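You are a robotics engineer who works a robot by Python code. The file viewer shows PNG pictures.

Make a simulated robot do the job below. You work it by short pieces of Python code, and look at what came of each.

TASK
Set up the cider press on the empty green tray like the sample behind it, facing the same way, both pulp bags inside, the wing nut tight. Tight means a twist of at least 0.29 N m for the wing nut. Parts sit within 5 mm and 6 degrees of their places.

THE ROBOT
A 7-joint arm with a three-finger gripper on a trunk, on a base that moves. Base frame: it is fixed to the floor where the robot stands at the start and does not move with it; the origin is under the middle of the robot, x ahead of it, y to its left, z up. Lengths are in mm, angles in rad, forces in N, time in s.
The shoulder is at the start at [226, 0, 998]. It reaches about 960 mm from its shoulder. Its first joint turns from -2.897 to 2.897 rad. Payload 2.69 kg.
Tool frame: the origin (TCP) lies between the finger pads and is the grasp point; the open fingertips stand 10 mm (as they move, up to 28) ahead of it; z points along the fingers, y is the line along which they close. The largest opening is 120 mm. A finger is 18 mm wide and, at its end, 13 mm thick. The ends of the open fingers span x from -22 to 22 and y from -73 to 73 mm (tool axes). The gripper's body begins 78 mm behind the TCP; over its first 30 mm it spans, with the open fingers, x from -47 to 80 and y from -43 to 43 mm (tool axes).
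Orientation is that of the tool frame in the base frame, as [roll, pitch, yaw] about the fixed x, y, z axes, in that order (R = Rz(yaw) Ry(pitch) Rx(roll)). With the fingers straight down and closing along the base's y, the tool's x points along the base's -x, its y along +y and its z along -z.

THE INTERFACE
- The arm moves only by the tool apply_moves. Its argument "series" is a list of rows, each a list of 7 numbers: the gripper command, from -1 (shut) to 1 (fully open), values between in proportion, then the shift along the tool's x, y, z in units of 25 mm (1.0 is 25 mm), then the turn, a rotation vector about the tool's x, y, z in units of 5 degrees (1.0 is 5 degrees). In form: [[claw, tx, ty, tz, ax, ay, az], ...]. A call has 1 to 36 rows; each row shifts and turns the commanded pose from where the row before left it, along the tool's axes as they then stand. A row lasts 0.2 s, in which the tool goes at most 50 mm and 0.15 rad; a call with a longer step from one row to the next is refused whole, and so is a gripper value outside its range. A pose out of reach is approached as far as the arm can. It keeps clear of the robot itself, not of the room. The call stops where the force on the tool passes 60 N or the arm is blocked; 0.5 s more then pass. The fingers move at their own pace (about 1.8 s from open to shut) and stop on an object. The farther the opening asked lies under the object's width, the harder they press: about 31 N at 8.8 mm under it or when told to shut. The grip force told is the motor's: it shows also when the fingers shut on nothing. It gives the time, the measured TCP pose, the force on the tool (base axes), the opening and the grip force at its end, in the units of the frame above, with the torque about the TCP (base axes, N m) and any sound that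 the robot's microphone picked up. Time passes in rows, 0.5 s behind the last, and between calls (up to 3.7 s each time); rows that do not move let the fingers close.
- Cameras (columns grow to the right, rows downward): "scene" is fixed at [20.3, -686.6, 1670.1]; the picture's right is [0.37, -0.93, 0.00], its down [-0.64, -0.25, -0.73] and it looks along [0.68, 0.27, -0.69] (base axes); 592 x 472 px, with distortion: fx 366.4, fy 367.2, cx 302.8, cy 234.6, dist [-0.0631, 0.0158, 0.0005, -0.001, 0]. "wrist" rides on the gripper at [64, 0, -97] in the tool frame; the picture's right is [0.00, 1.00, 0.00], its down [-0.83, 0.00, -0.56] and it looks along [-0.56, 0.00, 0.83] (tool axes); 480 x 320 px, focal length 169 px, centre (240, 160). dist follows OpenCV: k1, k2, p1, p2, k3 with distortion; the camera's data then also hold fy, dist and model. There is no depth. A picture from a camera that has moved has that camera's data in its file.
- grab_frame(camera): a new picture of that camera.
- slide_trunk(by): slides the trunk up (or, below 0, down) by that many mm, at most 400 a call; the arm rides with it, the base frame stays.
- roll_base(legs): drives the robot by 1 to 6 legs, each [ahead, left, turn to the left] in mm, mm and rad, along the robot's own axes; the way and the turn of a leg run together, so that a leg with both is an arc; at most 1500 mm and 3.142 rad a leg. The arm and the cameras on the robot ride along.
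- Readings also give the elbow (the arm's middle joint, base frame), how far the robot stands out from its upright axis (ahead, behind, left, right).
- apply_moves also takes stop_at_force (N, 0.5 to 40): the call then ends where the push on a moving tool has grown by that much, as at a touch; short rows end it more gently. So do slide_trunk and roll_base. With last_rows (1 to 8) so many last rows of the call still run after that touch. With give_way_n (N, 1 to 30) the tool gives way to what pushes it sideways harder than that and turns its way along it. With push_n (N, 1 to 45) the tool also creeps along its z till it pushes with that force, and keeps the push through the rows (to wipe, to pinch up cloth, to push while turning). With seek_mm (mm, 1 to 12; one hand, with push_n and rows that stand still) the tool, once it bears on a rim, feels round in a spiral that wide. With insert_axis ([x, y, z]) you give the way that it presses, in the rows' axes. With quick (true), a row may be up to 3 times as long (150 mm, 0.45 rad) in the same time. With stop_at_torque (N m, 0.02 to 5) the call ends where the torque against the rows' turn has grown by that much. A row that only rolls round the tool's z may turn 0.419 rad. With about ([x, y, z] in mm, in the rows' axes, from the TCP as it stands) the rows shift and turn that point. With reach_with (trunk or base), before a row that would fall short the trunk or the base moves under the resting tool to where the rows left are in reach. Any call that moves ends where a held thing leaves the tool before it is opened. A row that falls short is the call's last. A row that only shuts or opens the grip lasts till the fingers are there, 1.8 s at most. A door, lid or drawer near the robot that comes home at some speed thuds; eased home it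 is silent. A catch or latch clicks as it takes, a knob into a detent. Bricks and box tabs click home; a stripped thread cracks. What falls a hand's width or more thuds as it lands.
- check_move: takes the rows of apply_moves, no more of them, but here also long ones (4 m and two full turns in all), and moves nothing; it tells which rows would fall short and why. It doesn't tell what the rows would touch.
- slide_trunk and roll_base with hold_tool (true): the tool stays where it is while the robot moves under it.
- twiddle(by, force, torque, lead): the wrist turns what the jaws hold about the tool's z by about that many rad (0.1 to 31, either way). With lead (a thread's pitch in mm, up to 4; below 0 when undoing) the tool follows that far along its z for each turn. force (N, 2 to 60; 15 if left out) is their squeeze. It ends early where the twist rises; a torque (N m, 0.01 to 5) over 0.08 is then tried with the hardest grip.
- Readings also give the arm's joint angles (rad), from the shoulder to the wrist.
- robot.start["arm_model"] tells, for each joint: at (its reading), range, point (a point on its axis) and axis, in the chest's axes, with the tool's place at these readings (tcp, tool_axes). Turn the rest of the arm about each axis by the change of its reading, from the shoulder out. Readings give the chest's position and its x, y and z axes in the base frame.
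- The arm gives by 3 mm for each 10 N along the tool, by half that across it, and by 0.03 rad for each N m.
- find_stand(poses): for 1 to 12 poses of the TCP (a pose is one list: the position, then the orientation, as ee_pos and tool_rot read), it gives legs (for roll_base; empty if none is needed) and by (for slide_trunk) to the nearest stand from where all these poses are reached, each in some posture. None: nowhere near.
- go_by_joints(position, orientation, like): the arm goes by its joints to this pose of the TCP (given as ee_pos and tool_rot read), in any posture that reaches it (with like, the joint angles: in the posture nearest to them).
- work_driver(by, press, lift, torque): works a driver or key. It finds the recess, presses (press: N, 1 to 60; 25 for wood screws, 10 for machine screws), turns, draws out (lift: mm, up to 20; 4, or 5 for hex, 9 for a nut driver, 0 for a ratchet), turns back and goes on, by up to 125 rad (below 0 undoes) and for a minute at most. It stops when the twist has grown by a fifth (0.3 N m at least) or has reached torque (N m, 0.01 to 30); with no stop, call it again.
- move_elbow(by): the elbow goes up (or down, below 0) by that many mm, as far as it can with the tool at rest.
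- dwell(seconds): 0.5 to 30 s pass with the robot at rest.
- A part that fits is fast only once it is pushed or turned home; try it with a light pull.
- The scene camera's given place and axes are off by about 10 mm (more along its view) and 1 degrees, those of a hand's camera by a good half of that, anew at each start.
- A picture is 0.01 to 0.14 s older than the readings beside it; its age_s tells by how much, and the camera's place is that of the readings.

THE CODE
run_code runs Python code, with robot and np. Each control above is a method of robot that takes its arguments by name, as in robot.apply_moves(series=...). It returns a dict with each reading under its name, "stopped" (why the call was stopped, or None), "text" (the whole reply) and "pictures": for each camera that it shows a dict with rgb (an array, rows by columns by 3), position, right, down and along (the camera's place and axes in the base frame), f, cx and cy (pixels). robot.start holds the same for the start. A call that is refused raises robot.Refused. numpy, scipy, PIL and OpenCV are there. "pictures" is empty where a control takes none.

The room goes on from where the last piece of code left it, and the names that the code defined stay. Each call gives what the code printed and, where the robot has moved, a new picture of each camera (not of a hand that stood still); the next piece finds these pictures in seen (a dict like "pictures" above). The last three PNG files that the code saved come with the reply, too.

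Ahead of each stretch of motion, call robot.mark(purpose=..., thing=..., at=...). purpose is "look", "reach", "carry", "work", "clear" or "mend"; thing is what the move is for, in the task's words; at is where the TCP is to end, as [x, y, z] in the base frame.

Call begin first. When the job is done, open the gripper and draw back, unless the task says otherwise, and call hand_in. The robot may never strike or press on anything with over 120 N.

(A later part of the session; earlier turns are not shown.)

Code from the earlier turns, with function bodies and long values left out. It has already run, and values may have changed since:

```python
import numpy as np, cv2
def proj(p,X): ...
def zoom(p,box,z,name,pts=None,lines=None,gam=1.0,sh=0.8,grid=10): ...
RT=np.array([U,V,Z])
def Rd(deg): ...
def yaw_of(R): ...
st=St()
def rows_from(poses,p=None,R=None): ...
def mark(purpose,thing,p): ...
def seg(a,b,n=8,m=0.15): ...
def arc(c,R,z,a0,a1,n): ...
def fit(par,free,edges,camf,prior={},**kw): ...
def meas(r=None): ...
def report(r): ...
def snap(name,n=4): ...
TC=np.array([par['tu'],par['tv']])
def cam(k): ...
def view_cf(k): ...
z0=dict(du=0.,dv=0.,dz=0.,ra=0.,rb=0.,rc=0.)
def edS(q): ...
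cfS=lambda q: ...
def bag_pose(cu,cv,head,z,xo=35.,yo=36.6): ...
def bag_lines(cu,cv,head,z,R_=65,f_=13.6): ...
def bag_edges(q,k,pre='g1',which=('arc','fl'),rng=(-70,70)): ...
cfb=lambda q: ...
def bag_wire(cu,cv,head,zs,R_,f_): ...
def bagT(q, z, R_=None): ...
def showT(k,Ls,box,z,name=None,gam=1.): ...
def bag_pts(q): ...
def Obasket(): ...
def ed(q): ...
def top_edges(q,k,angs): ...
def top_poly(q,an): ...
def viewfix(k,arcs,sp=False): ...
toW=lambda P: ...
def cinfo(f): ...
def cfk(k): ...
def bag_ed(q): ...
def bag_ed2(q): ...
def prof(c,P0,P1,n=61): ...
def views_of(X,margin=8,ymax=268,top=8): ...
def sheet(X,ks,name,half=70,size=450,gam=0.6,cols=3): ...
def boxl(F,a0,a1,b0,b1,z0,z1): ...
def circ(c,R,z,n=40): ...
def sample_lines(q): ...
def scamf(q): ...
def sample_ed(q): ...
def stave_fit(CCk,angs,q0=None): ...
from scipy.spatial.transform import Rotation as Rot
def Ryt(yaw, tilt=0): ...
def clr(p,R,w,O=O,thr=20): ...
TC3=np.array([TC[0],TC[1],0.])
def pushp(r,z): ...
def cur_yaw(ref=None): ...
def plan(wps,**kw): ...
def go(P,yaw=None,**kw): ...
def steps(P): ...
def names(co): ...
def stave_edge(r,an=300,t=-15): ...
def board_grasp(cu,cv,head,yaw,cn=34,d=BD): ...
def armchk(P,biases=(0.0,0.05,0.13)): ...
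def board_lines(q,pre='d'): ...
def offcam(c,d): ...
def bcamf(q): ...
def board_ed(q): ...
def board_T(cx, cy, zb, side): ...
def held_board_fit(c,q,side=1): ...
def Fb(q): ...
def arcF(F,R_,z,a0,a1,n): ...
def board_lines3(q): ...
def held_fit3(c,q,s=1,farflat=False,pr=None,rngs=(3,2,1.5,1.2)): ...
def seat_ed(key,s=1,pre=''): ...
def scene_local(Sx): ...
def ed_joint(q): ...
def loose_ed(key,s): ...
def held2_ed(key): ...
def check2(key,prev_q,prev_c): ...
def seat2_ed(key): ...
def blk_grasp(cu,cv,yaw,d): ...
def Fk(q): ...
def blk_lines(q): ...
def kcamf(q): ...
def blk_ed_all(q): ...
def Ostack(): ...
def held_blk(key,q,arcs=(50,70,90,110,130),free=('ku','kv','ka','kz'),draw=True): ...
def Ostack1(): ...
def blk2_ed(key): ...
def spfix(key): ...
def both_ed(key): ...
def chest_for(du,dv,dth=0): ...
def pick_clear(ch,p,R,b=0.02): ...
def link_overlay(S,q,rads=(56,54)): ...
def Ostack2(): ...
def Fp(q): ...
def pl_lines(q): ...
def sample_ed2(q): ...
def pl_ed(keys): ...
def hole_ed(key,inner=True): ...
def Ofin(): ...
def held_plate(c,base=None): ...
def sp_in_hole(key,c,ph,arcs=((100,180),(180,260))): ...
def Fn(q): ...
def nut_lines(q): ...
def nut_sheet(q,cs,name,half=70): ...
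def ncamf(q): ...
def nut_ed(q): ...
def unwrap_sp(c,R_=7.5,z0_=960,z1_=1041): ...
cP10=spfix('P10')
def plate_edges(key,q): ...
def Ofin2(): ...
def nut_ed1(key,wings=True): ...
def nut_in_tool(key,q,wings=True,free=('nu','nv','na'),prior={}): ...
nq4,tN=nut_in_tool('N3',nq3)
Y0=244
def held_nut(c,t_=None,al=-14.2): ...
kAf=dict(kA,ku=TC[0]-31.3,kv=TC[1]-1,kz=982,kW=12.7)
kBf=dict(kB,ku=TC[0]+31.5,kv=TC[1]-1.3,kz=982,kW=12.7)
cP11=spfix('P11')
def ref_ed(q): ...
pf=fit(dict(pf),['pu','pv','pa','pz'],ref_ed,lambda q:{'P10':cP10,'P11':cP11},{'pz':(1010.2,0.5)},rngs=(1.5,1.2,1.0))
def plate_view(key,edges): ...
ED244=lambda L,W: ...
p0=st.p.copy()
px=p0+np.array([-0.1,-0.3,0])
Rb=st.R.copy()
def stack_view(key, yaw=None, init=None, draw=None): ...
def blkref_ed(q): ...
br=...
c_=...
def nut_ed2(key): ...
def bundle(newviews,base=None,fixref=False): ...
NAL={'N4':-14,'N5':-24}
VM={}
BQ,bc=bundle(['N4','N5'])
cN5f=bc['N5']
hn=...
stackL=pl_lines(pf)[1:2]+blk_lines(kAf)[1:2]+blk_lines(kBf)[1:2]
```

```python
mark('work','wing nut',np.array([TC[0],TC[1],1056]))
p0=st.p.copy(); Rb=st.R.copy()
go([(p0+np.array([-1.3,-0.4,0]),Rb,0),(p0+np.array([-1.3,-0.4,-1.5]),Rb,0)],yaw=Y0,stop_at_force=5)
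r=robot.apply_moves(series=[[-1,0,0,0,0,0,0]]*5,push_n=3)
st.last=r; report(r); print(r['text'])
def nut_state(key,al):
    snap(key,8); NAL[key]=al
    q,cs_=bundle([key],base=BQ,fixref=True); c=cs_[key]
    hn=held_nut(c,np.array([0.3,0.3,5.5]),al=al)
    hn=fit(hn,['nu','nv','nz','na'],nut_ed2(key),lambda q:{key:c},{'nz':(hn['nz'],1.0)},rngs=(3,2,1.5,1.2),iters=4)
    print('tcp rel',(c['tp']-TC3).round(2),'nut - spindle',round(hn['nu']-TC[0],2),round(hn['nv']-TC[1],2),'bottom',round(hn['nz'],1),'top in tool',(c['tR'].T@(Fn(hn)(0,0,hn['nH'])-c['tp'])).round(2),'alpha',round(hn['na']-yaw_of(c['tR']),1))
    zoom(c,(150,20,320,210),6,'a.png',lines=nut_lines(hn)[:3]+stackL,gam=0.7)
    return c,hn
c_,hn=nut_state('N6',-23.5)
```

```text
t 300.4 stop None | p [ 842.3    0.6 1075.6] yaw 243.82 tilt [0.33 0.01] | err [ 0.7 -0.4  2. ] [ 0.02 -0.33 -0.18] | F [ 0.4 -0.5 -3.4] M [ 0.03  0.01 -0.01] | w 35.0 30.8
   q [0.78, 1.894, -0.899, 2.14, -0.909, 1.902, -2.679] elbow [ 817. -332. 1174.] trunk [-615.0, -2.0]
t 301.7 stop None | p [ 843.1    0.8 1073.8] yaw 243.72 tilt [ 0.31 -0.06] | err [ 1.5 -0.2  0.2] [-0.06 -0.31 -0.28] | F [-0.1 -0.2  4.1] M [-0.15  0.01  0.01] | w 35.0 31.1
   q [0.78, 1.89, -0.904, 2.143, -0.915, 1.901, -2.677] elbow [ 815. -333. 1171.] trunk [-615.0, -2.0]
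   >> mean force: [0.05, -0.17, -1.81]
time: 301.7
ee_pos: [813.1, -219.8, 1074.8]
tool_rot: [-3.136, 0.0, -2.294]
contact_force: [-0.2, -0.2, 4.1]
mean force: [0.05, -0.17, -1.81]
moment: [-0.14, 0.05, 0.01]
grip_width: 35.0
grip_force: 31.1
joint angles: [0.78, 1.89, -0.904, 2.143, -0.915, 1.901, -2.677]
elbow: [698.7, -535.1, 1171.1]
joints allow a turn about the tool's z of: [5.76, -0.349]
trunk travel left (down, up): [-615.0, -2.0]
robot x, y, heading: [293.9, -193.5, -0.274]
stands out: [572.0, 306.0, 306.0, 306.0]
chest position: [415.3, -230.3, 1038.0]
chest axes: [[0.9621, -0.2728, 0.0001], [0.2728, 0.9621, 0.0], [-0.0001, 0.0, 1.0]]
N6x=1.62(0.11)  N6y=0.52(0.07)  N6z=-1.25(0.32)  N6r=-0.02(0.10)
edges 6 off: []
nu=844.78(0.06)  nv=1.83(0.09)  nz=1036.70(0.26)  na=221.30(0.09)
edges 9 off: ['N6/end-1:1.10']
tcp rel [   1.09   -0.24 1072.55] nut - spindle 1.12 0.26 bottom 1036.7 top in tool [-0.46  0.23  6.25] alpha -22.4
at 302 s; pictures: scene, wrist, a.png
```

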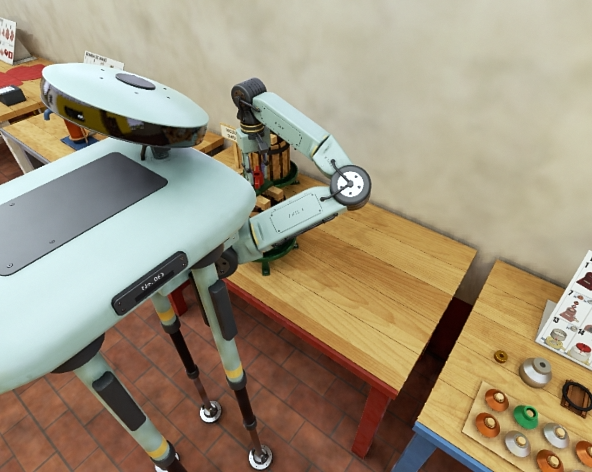

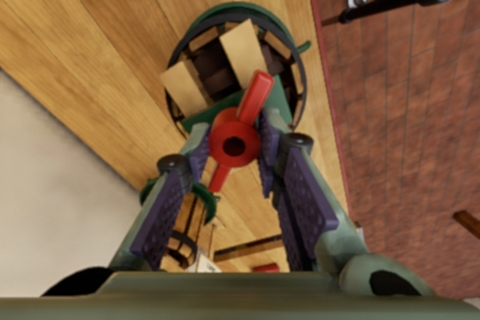

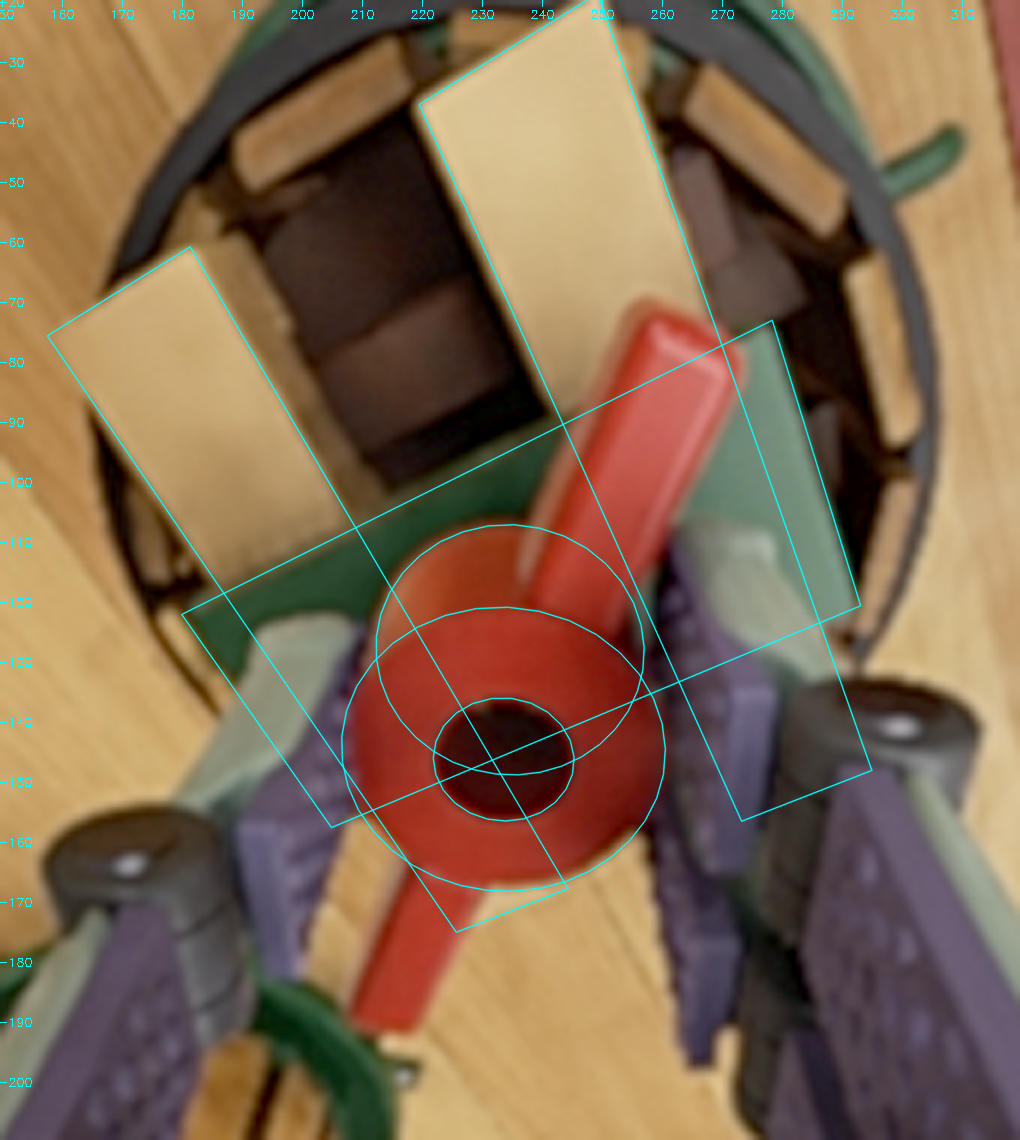

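```python
def rd(n=1,sec=0.6):
    Fs=[];Ms=[]
    for i in range(n):
        r=robot.dwell(seconds=sec); Fs.append(RT@np.array(r['mean force'])); Ms.append(RT@np.array(r['moment']))
    st.last=r
    print('meanF',np.round(Fs,2).tolist(),'M',np.round(Ms,3).tolist(),'w',r['grip_width'],'z',r['ee_pos'][2])
    return r
r=rd(2); print(r.keys())
```

```text
meanF [[-0.19, -0.05, 2.58], [-0.09, -0.14, 2.85]] M [[0.039, 0.125, 0.03], [0.048, 0.127, 0.03]] w 35.0 z 1074.8
dict_keys(['stopped', 'text', 'time', 'ee_pos', 'tool_rot', 'contact_force', 'mean force', 'moment', 'grip_width', 'grip_force', 'joint angles', 'elbow', 'trunk travel left (down, up)', 'robot x, y, heading', 'stands out', 'chest position', 'chest axes', 'pictures'])
at 303 s; pictures: scene, wrist
```

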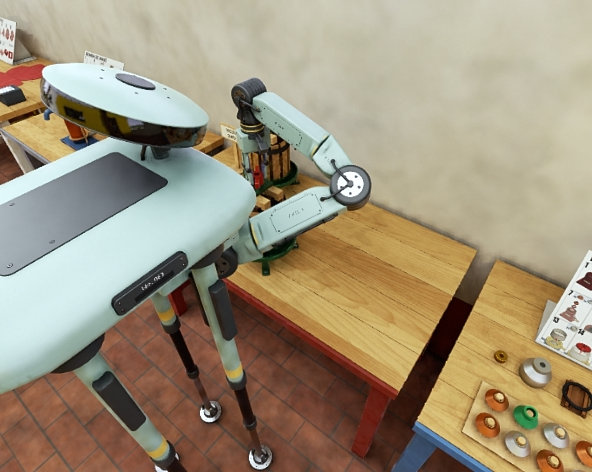

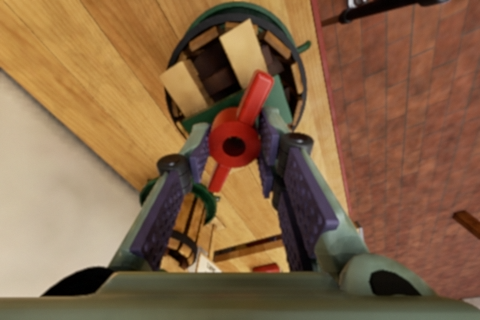

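```python
def resync(r,dyaw=0):
    st.last=r; 
    p_,R_=meas(r); st.p=p_.copy(); st.R=Rd(yaw_of(R_)); report(r); st.yaw=cur_yaw(st.yaw+dyaw)
def turn(deg,step=16,pre=None,**kw):
    n=int(np.ceil(deg/step)); w=np.ones(n+1); w[0]=w[-1]=0.5; w=w/w.sum()*deg
    rows=([] if pre is None else [[-1,*(np.array(pre)/25),0,0,0]])+[[-1,0,0,0,0,0,float(a_/5)] for a_ in w]
    y0=st.yaw; z0_=st.last['ee_pos'][2]
    r=robot.apply_moves(series=rows,**kw)
    resync(r,-deg if not r['stopped'] else -deg/2)
    print('turned',round(y0-st.yaw,1),'dz',round(r['ee_pos'][2]-z0_,1)); print([l for l in r['text'].split('\n') if any(k in l for k in('stop','sound','heard','allow','torque','short','push'))])
    return r
st.yaw=cur_yaw(244)
pre=st.R.T@np.array([-0.6,0.1,0])
r=turn(322,16,pre=pre,push_n=3,stop_at_torque=0.2)
c_,hn=nut_state('N7',-22.5)
```

```text
t 308.0 stop None | p [ 843.3    0.6 1069.8] yaw 281.61 tilt [ 0.43 -0.14] | err [0. 0. 0.] [-0.14 -0.43  0.  ] | F [ 4.9  0.4 -1.6] M [-0.06 -0.02  0.05] | w 35.0 31.0
   q [1.011, 2.18, -1.002, 2.15, -0.773, 1.628, 2.704] elbow [ 733. -341. 1258.] trunk [-615.0, -2.0]
turned 322.4 dz -4.4
["joints allow a turn about the tool's z of: [0.175, -5.934]"]
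N7x=1.63(0.10)  N7y=1.19(0.06)  N7z=-0.89(0.28)  N7r=-0.02(0.09)
edges 5 off: []
nu=844.93(0.07)  nv=0.07(0.09)  nz=1036.92(0.25)  na=259.42(0.10)
edges 9 off: ['N7/hole:0.31', 'N7/topA:1.06', 'N7/botA:none', 'N7/end-1:0.56']
tcp rel [   1.27    0.27 1068.89] nut - spindle 1.27 -1.5 bottom 1036.9 top in tool [1.72 0.38 2.37] alpha -22.2
at 308 s; pictures: scene, wrist, a.png
```

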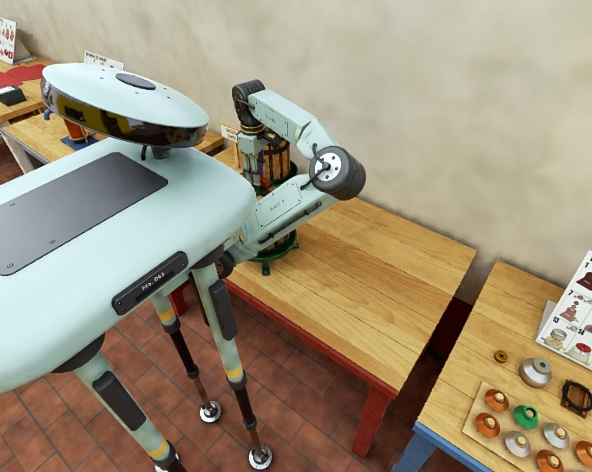

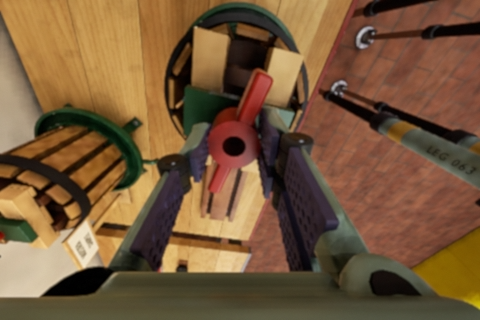

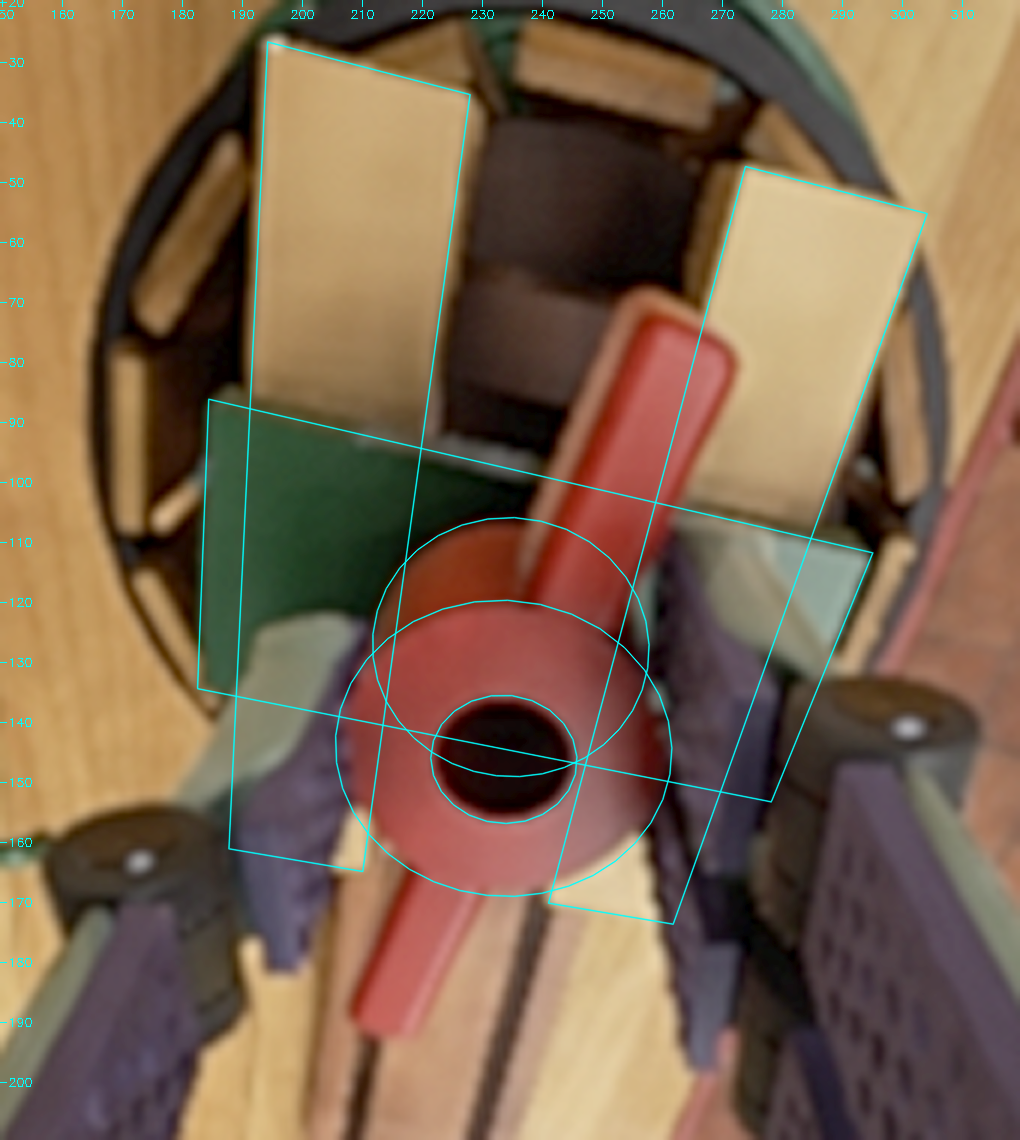

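```python
def g_(w): return float(np.clip(w/60-1,-1,1))
print(rows_from([(st.p,st.R,50)]))
LIFT=30
def windback(B,w=50,shift=(0,0)):
    gc=rows_from([(st.p,st.R,w)])[0][0]
    sh=st.R.T@np.array([shift[0],shift[1],0])
    rows=[[gc,0,0,0,0,0,0],[gc,sh[0]/25,sh[1]/25,-14/25,0,0,-2/5],[gc,0,0,-(LIFT-14)/25,0,0,-6/5]]
    rest=B-8; n=int(np.ceil((rest-12-10)/23.5)); mid_=(rest-22)/n
    rows+=[[gc,0,0,0,0,0,-a_/5] for a_ in [12]+[mid_]*n+[10]]
    r=robot.apply_moves(series=[[float(x) for x in row] for row in rows])
    resync(r,B); st.w=w
    return r
def nut_look(key,al,ztop):
    snap(key,8); c=cam(key)
    hn=held_nut(c,np.array([0,0.3,ztop]),al=al)
    def ed(q):
        F=Fn(q); H=q['nH']; E=[(key,'hole',arcF(F,q['nr'],H,0,340,16),{'ch':[1,0,0]})]
        for s_ in (1,-1):
            for t_ in (1,-1): E.append((key,'w%d%d'%(s_,t_),seg(F(s_*27,t_*5.2,q['w1']),F(s_*44,t_*5.2,q['w1']),5,0.1),{'ch':[1,-1,0]}))
        E.append((key,'r1',arcF(F,q['nR'],H,30,150,10),{'ch':[1,-1,0]})); E.append((key,'r2',arcF(F,q['nR'],H,210,330,10),{'ch':[1,-1,0]}))
        return E
    hn=fit(hn,['nu','nv','na'],ed,lambda q:{key:c},{},rngs=(3.5,2.5,1.5,1.2),iters=4)
    t_=c['tR'].T@(Fn(hn)(0,0,hn['nH'])-c['tp']); al=(hn['na']-yaw_of(c['tR'])+90)%180-90
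    print('top in tool',t_.round(2),'alpha',round(al,1),'nut rel',round(hn['nu']-TC[0],1),round(hn['nv']-TC[1],1),'bottom',round(hn['nz'],1))
    zoom(c,(150,20,320,210),6,'a.png',lines=nut_lines(hn),gam=0.7)
    return t_,al
t7,al7=nut_look('N7',-22.4,5.5)
zgrip=st.mp[2]
mark('work','wing nut',np.array([TC[0],TC[1],zgrip+LIFT]))
r=windback(315,shift=(0.6,0))
t8,al8=nut_look('N8',22.5,5.5+st.mp[2]-zgrip)
```

```text
[[-0.16666666666666663, 0.0, 0.0, 0.0, 0.0, 0.0, 0.0]]
nu=842.82(0.06)  nv=0.75(0.11)  na=261.21(0.11)
edges 7 off: ['N7/w11:none', 'N7/w-11:0.36', 'N7/r2:0.51']
top in tool [-0.22  0.49  5.5 ] alpha -20.4 nut rel -0.8 -0.8 bottom 1034.7
t 312.5 stop None | p [ 842.     1.1 1100.6] yaw 236.85 tilt [0.33 0.18] | err [0. 0. 0.] [ 0.18 -0.33 -0.  ] | F [ 0.3 -0.4  0.5] M [ 0.02 -0.03 -0.01] | w 50.0 0.1
   q [0.754, 1.909, -0.857, 2.084, -0.883, 1.953, -2.55] elbow [ 818. -326. 1178.] trunk [-615.0, -2.0]
nu=842.57(0.07)  nv=1.60(0.12)  na=259.15(0.13)
edges 7 off: ['N8/w1-1:0.43', 'N8/w-11:-0.73']
top in tool [-0.54 -0.09 36.3 ] alpha 22.3 nut rel -1.1 0.0 bottom 1034.7
at 312 s; pictures: scene, wrist, a.png
```

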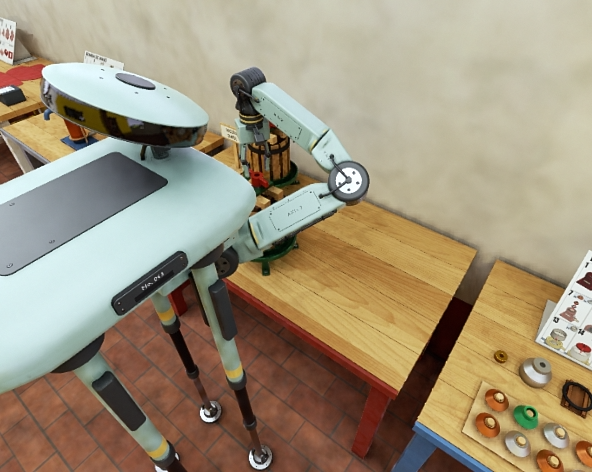

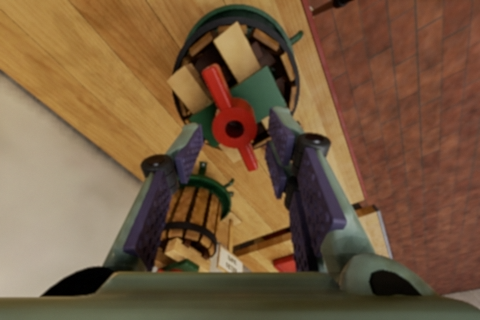

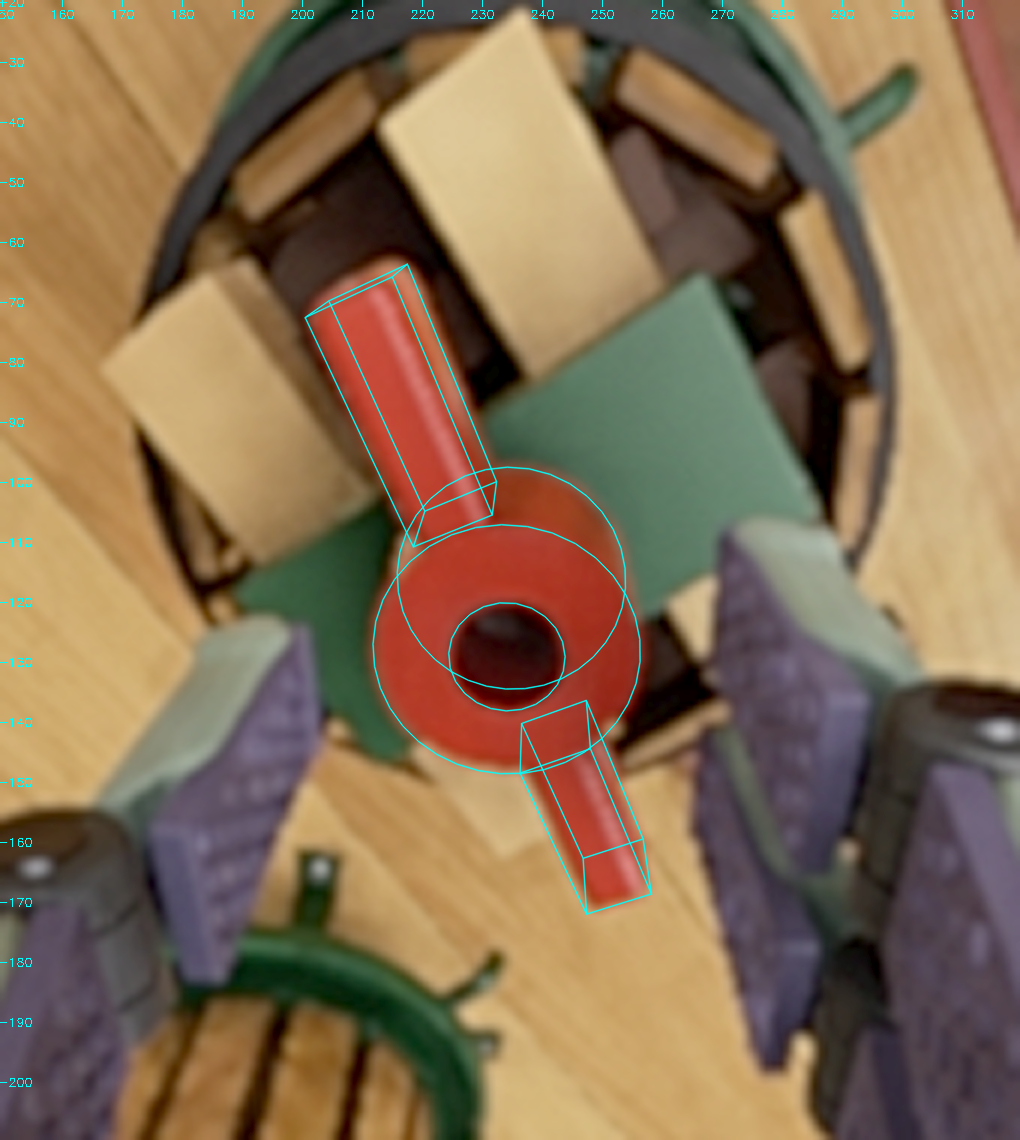

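```python
sh=st.R@np.array([-0.3,-0.45,0])
tgt=np.array([st.p[0]+sh[0],st.p[1]+sh[1],zgrip])
mark('work','wing nut',tgt)
p0=st.p.copy()
P=[(p0+(tgt-p0)*s,st.R.copy(),50) for s in (0.35,0.75,1.0)]+[(tgt,st.R.copy(),0)]
r=go(P)
print(r['grip_width'],r['grip_force'])
```

```text
t 314.3 stop None | p [ 843.1    1.  1069.3] yaw 236.85 tilt [0.37 0.18] | err [ 0.6 -0.1 -0.5] [ 0.18 -0.37 -0.01] | F [ 1.2 -0.4 -0.1] M [-0.03 -0.06  0.  ] | w 35.3 30.5
   q [0.766, 1.866, -0.902, 2.154, -0.929, 1.909, -2.541] elbow [ 819. -333. 1164.] trunk [-615.0, -2.0]
35.3 30.5
at 314 s; pictures: scene, wrist
```

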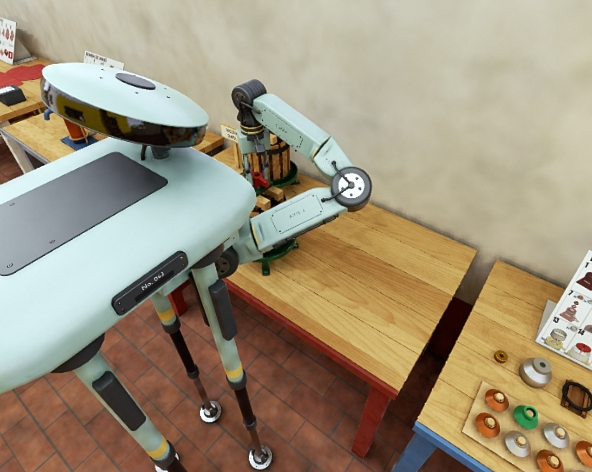

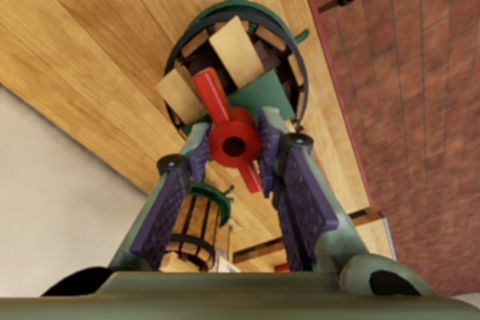

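```python
r=turn(315,16,push_n=3,stop_at_torque=0.2)
print(st.yaw)
t_,al=nut_look('N9',22.5,5.5)
```

```text
t 319.1 stop None | p [ 842.9    0.5 1065.1] yaw 281.52 tilt [ 0.39 -0.03] | err [0. 0. 0.] [-0.03 -0.39  0.  ] | F [ 4.3 -0.1  1.8] M [-0.03  0.02  0.06] | w 35.3 31.1
   q [1.012, 2.18, -1.011, 2.161, -0.777, 1.613, 2.705] elbow [ 733. -343. 1260.] trunk [-615.0, -2.0]
turned 315.3 dz -5.3
["joints allow a turn about the tool's z of: [0.175, -5.934]"]
-78.47705064703621
nu=842.30(0.09)  nv=0.56(0.11)  na=305.32(0.12)
edges 7 off: ['N9/w1-1:-0.35', 'N9/w-1-1:0.33', 'N9/r2:0.48']
top in tool [-0.18  0.64  5.5 ] alpha 23.8 nut rel -1.4 -1.0 bottom 1030.0
at 319 s; pictures: scene, wrist, a.png
```

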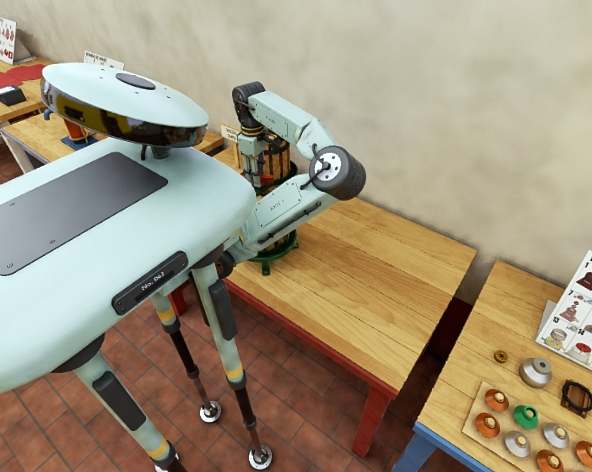

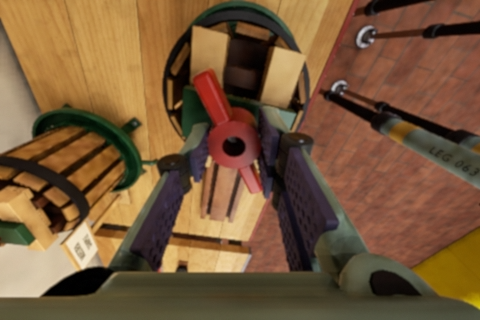

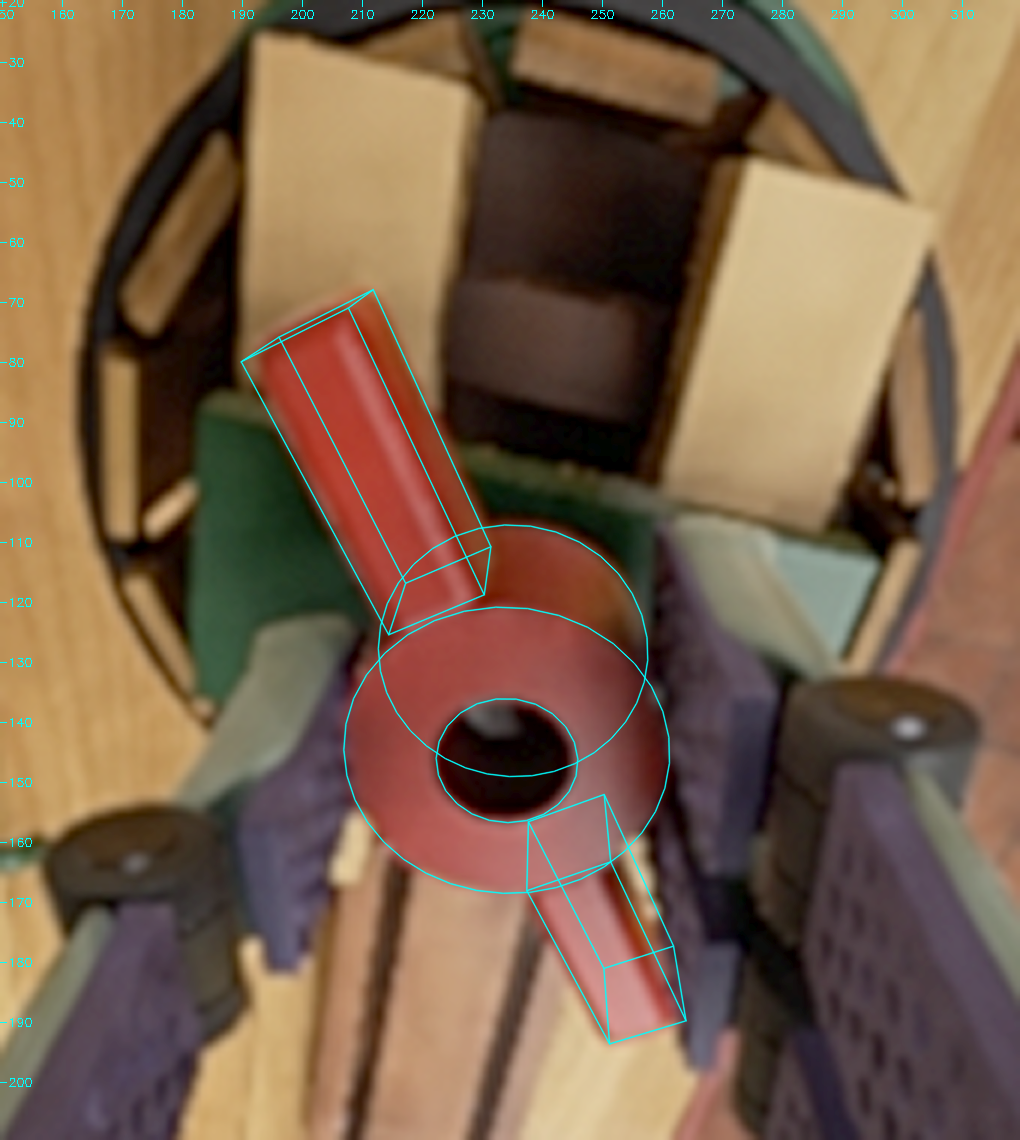

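```python
zgrip=st.mp[2]
mark('work','wing nut',[st.p[0],st.p[1],zgrip])
r=windback(225)
t_,al=nut_look('N10',-22.5,5.5+st.mp[2]-zgrip)
print(st.yaw)
```

```text
t 322.8 stop None | p [ 842.2    0.8 1095.7] yaw 147.18 tilt [0.23 0.07] | err [0. 0. 0.] [ 0.07 -0.23  0.  ] | F [-0.4 -0.6  0. ] M [ 0.   -0.01  0.01] | w 50.1 0.0
   q [0.791, 1.943, -0.883, 2.094, -0.871, 1.908, -1.018] elbow [ 808. -330. 1193.] trunk [-616.0, -2.0]
nu=843.93(0.09)  nv=2.74(0.10)  na=124.37(0.14)
edges 7 off: ['N10/w-1-1:none']
top in tool [-0.28  2.4  36.08] alpha -22.8 nut rel 0.3 1.2 bottom 1030.0
147.18247233624848
at 323 s; pictures: scene, wrist, a.png
```

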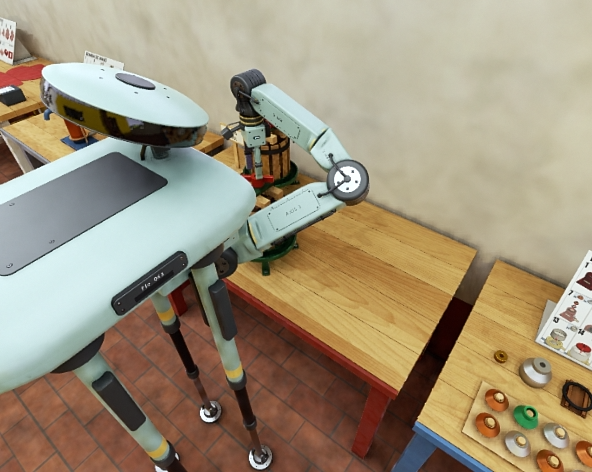

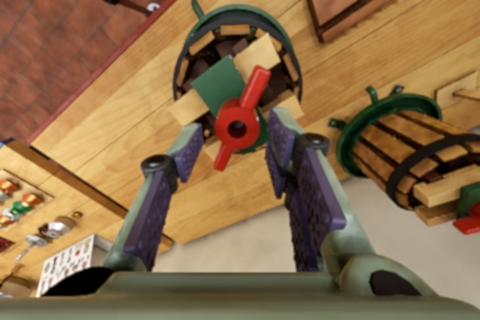

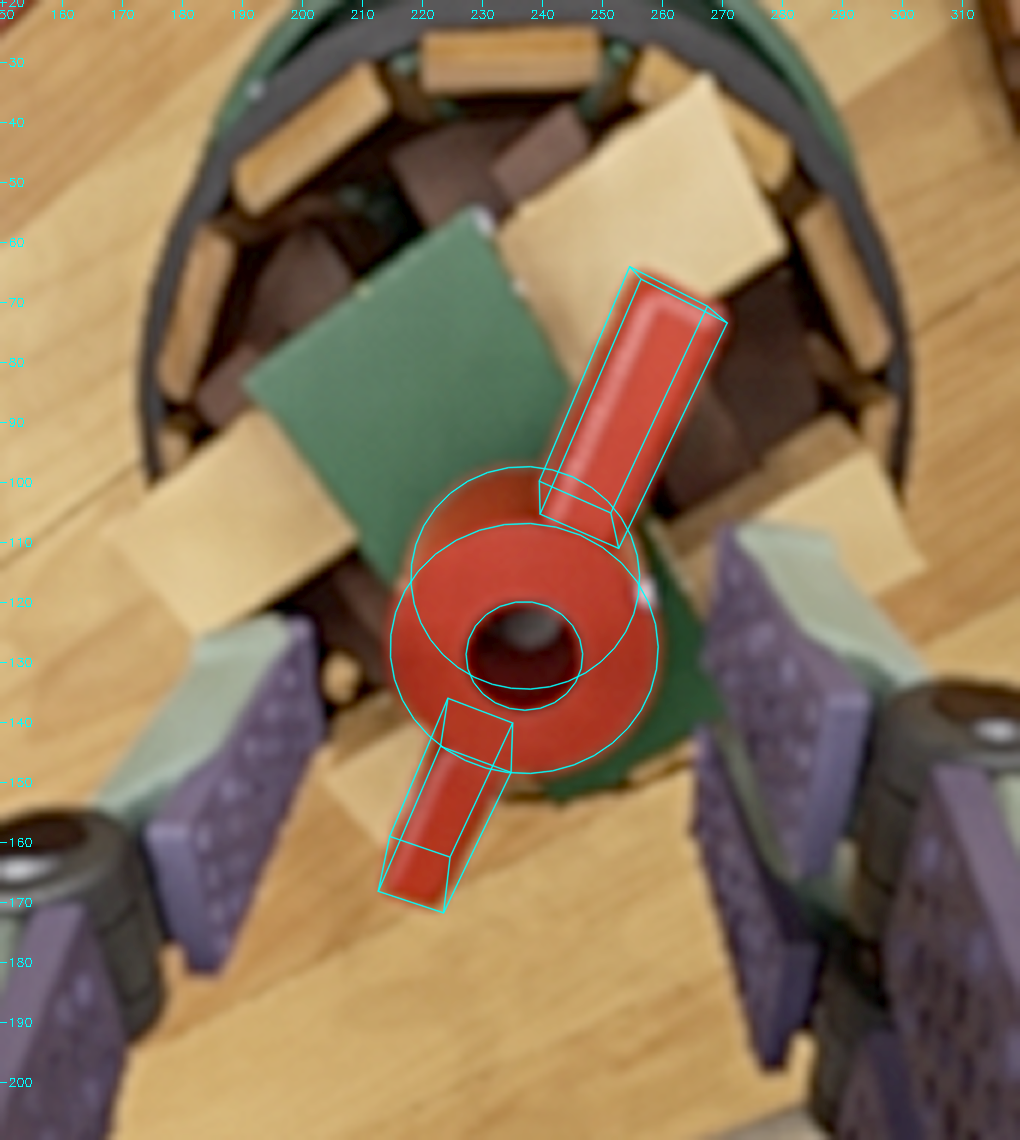

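```python
def regrip(t_,ref=(-0.2,0.5)):
    sh=st.R@np.array([t_[0]-ref[0],t_[1]-ref[1],0])*0.85
    tgt=np.array([st.p[0]+sh[0],st.p[1]+sh[1],zgrip+0.3])
    mark('work','wing nut',tgt)
    p0=st.p.copy()
    P=[(np.array([*(p0+(tgt-p0)*min(1,s*2))[:2],(p0+(tgt-p0)*s)[2]]),st.R.copy(),50) for s in (0.35,0.75,1.0)]+[(tgt,st.R.copy(),0)]
    r=go(P)
    return r
r=regrip(t_)
F=RT@np.array(r['contact_force'])
if 34<r['grip_width']<36.6 and np.linalg.norm(F)<8 and not r['stopped']:
    r=turn(225,16,push_n=3,stop_at_torque=0.2)
    print(st.yaw)
    t_,al=nut_look('N11',-22.5,5.5)
```

```text
t 325.0 stop None | p [ 843.4    2.  1064.2] yaw 146.91 tilt [0.14 0.05] | err [ 0.2 -0.2 -1.2] [ 0.05 -0.14 -0.27] | F [-0.4  1.4  0.7] M [ 0.01  0.01 -0.01] | w 35.2 30.5
   q [0.796, 1.899, -0.932, 2.161, -0.92, 1.864, -1.002] elbow [ 810. -335. 1174.] trunk [-616.0, -2.0]
t 328.7 stop None | p [ 843.6    1.9 1061. ] yaw 281.54 tilt [-0.04 -0.05] | err [0. 0. 0.] [-0.05  0.04 -0.  ] | F [-0.3 -0.3  1.6] M [-0.02  0.01  0.01] | w 35.2 31.3
   q [1.007, 2.18, -1.025, 2.164, -0.777, 1.606, 2.705] elbow [ 738. -340. 1262.] trunk [-616.0, -2.0]
turned 225.6 dz -4.6
["joints allow a turn about the tool's z of: [0.175, -5.934]"]
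-78.46032329187227
nu=842.99(0.07)  nv=1.79(0.12)  na=260.53(0.13)
edges 7 off: ['N11/w11:none', 'N11/r2:0.30']
top in tool [0.02 0.58 5.5 ] alpha -21.0 nut rel -0.7 0.2 bottom 1025.9
at 329 s; pictures: scene, wrist, a.png
```

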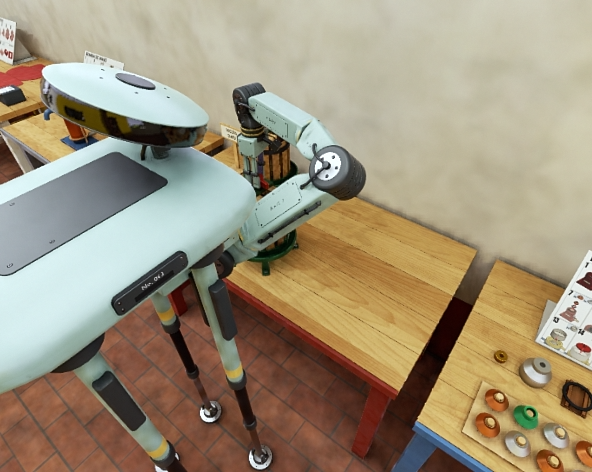

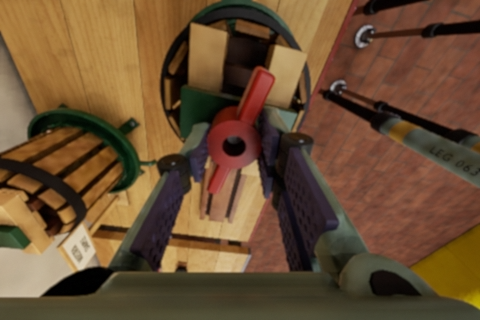

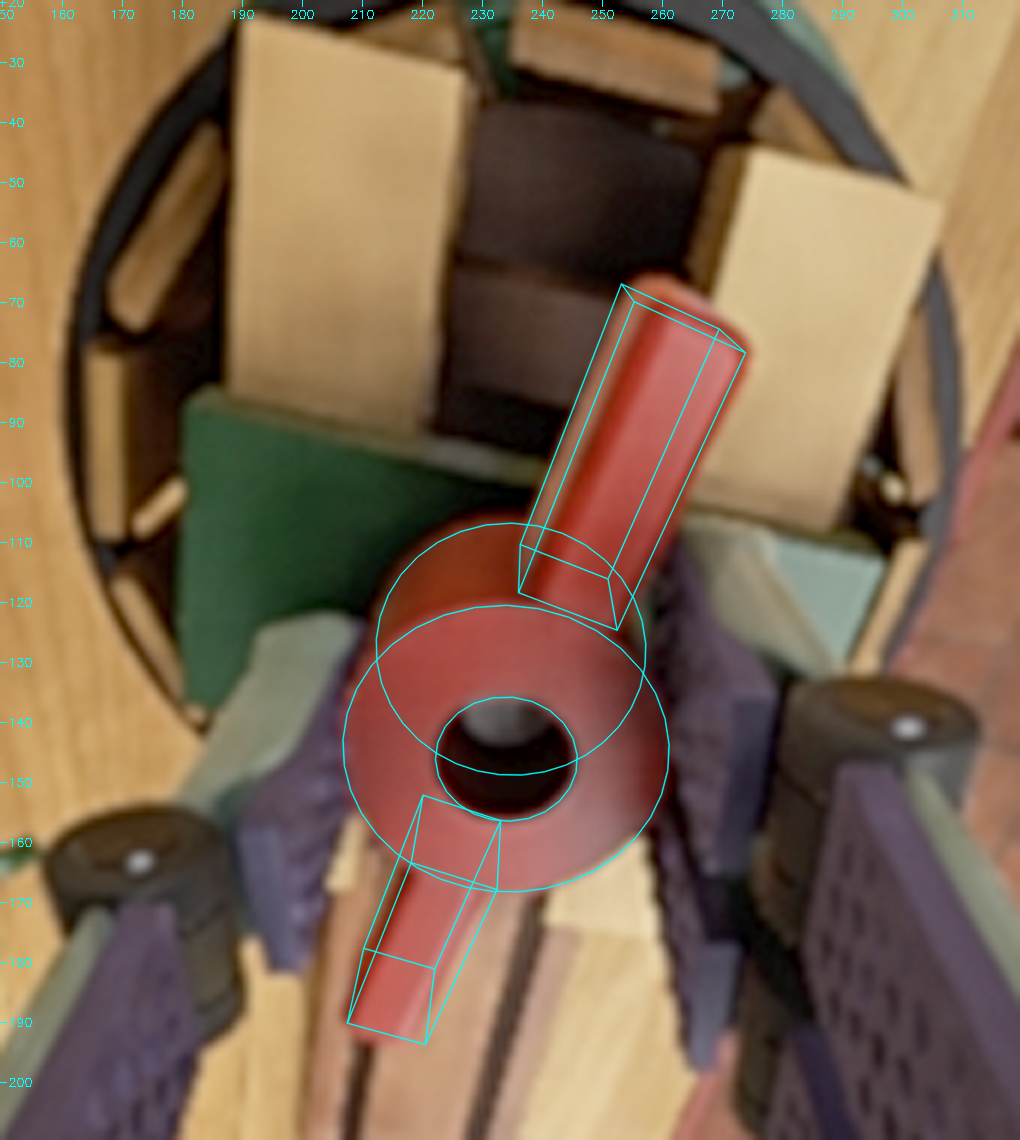

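```python
zgrip=st.mp[2]+1.5
mark('work','wing nut',[st.p[0],st.p[1],zgrip])
r=windback(315)
t_,al=nut_look('N12',22.5,5.5+st.mp[2]-zgrip)
print(st.yaw)
```

```text
t 332.9 stop None | p [ 845.5    2.3 1091.1] yaw 237.16 tilt [0.14 0.12] | err [0. 0. 0.] [ 0.12 -0.14 -0.  ] | F [ 0.3 -0.2 -0.4] M [0.04 0.03 0.  ] | w 50.0 0.2
   q [0.754, 1.897, -0.874, 2.096, -0.899, 1.941, -2.557] elbow [ 821. -325. 1177.] trunk [-616.0, -2.0]
nu=844.16(0.08)  nv=1.99(0.13)  na=258.97(0.15)
edges 7 off: ['N12/w-11:none', 'N12/w-1-1:-0.41', 'N12/r2:-0.45']
top in tool [ 1.07  0.99 34.13] alpha 21.8 nut rel 0.5 0.4 bottom 1027.4
237.1610667659218
at 333 s; pictures: scene, wrist, a.png
```

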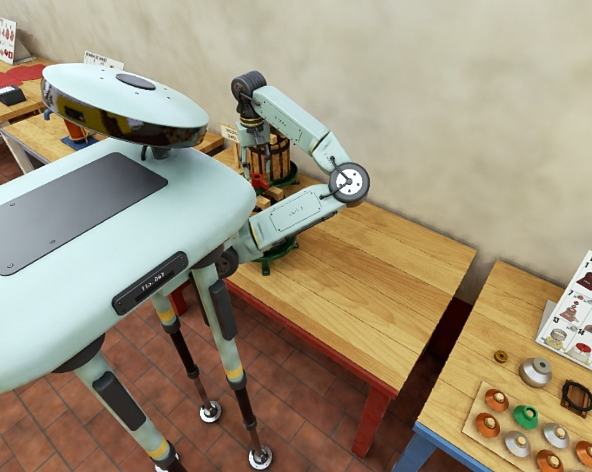

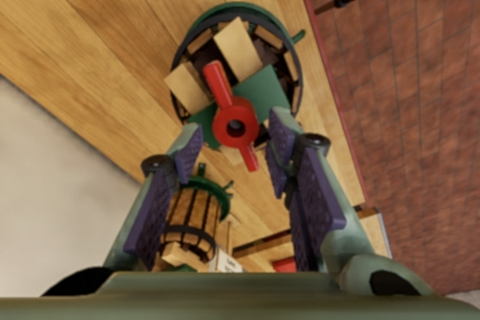

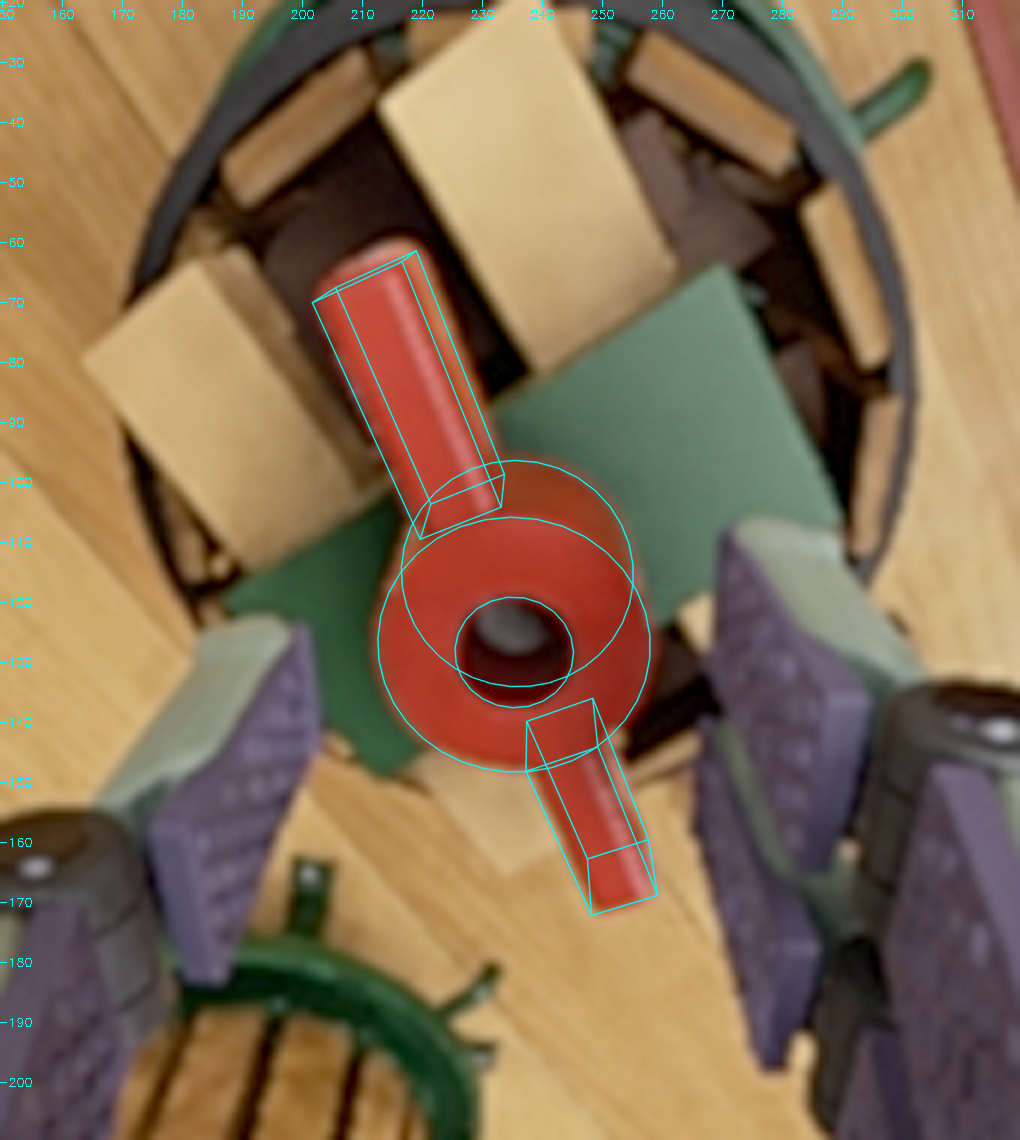

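```python
zgrip+=1.0
r=regrip(np.array([1.5,1.3]))
F=RT@np.array(r['contact_force'])
if 34<r['grip_width']<36.6 and np.linalg.norm(F)<8 and not r['stopped']:
    r=turn(315,16,push_n=3,stop_at_torque=0.2)
    print(st.yaw)
    t_,al=nut_look('N13',22.5,5.5)
```

```text
t 335.3 stop None | p [ 843.     1.4 1064.3] yaw 236.83 tilt [0.24 0.08] | err [-1.2 -0.   0.5] [ 0.08 -0.24 -0.33] | F [-0.4 -0.8  2.6] M [-0.05  0.05  0.  ] | w 35.3 30.5
   q [0.77, 1.862, -0.913, 2.162, -0.935, 1.901, -2.543] elbow [ 823. -334. 1163.] trunk [-616.0, -2.0]
t 340.0 stop None | p [ 843.8    1.2 1060.2] yaw 281.69 tilt [ 0.2  -0.32] | err [0. 0. 0.] [-0.32 -0.2   0.  ] | F [-0.3  0.7  4.1] M [ 0.02 -0.04  0.08] | w 35.3 31.1
   q [1.009, 2.18, -1.025, 2.168, -0.782, 1.606, 2.704] elbow [ 734. -342. 1258.] trunk [-616.0, -2.0]
turned 315.5 dz -3.2
["joints allow a turn about the tool's z of: [0.175, -5.934]"]
-78.31373197406685
nu=843.02(0.10)  nv=0.47(0.14)  na=305.38(0.11)
edges 7 off: ['N13/w-1-1:0.43', 'N13/r2:0.63']
top in tool [0.56 0.89 5.5 ] alpha 23.7 nut rel -0.6 -1.1 bottom 1025.1
at 340 s; pictures: scene, wrist, a.png
```

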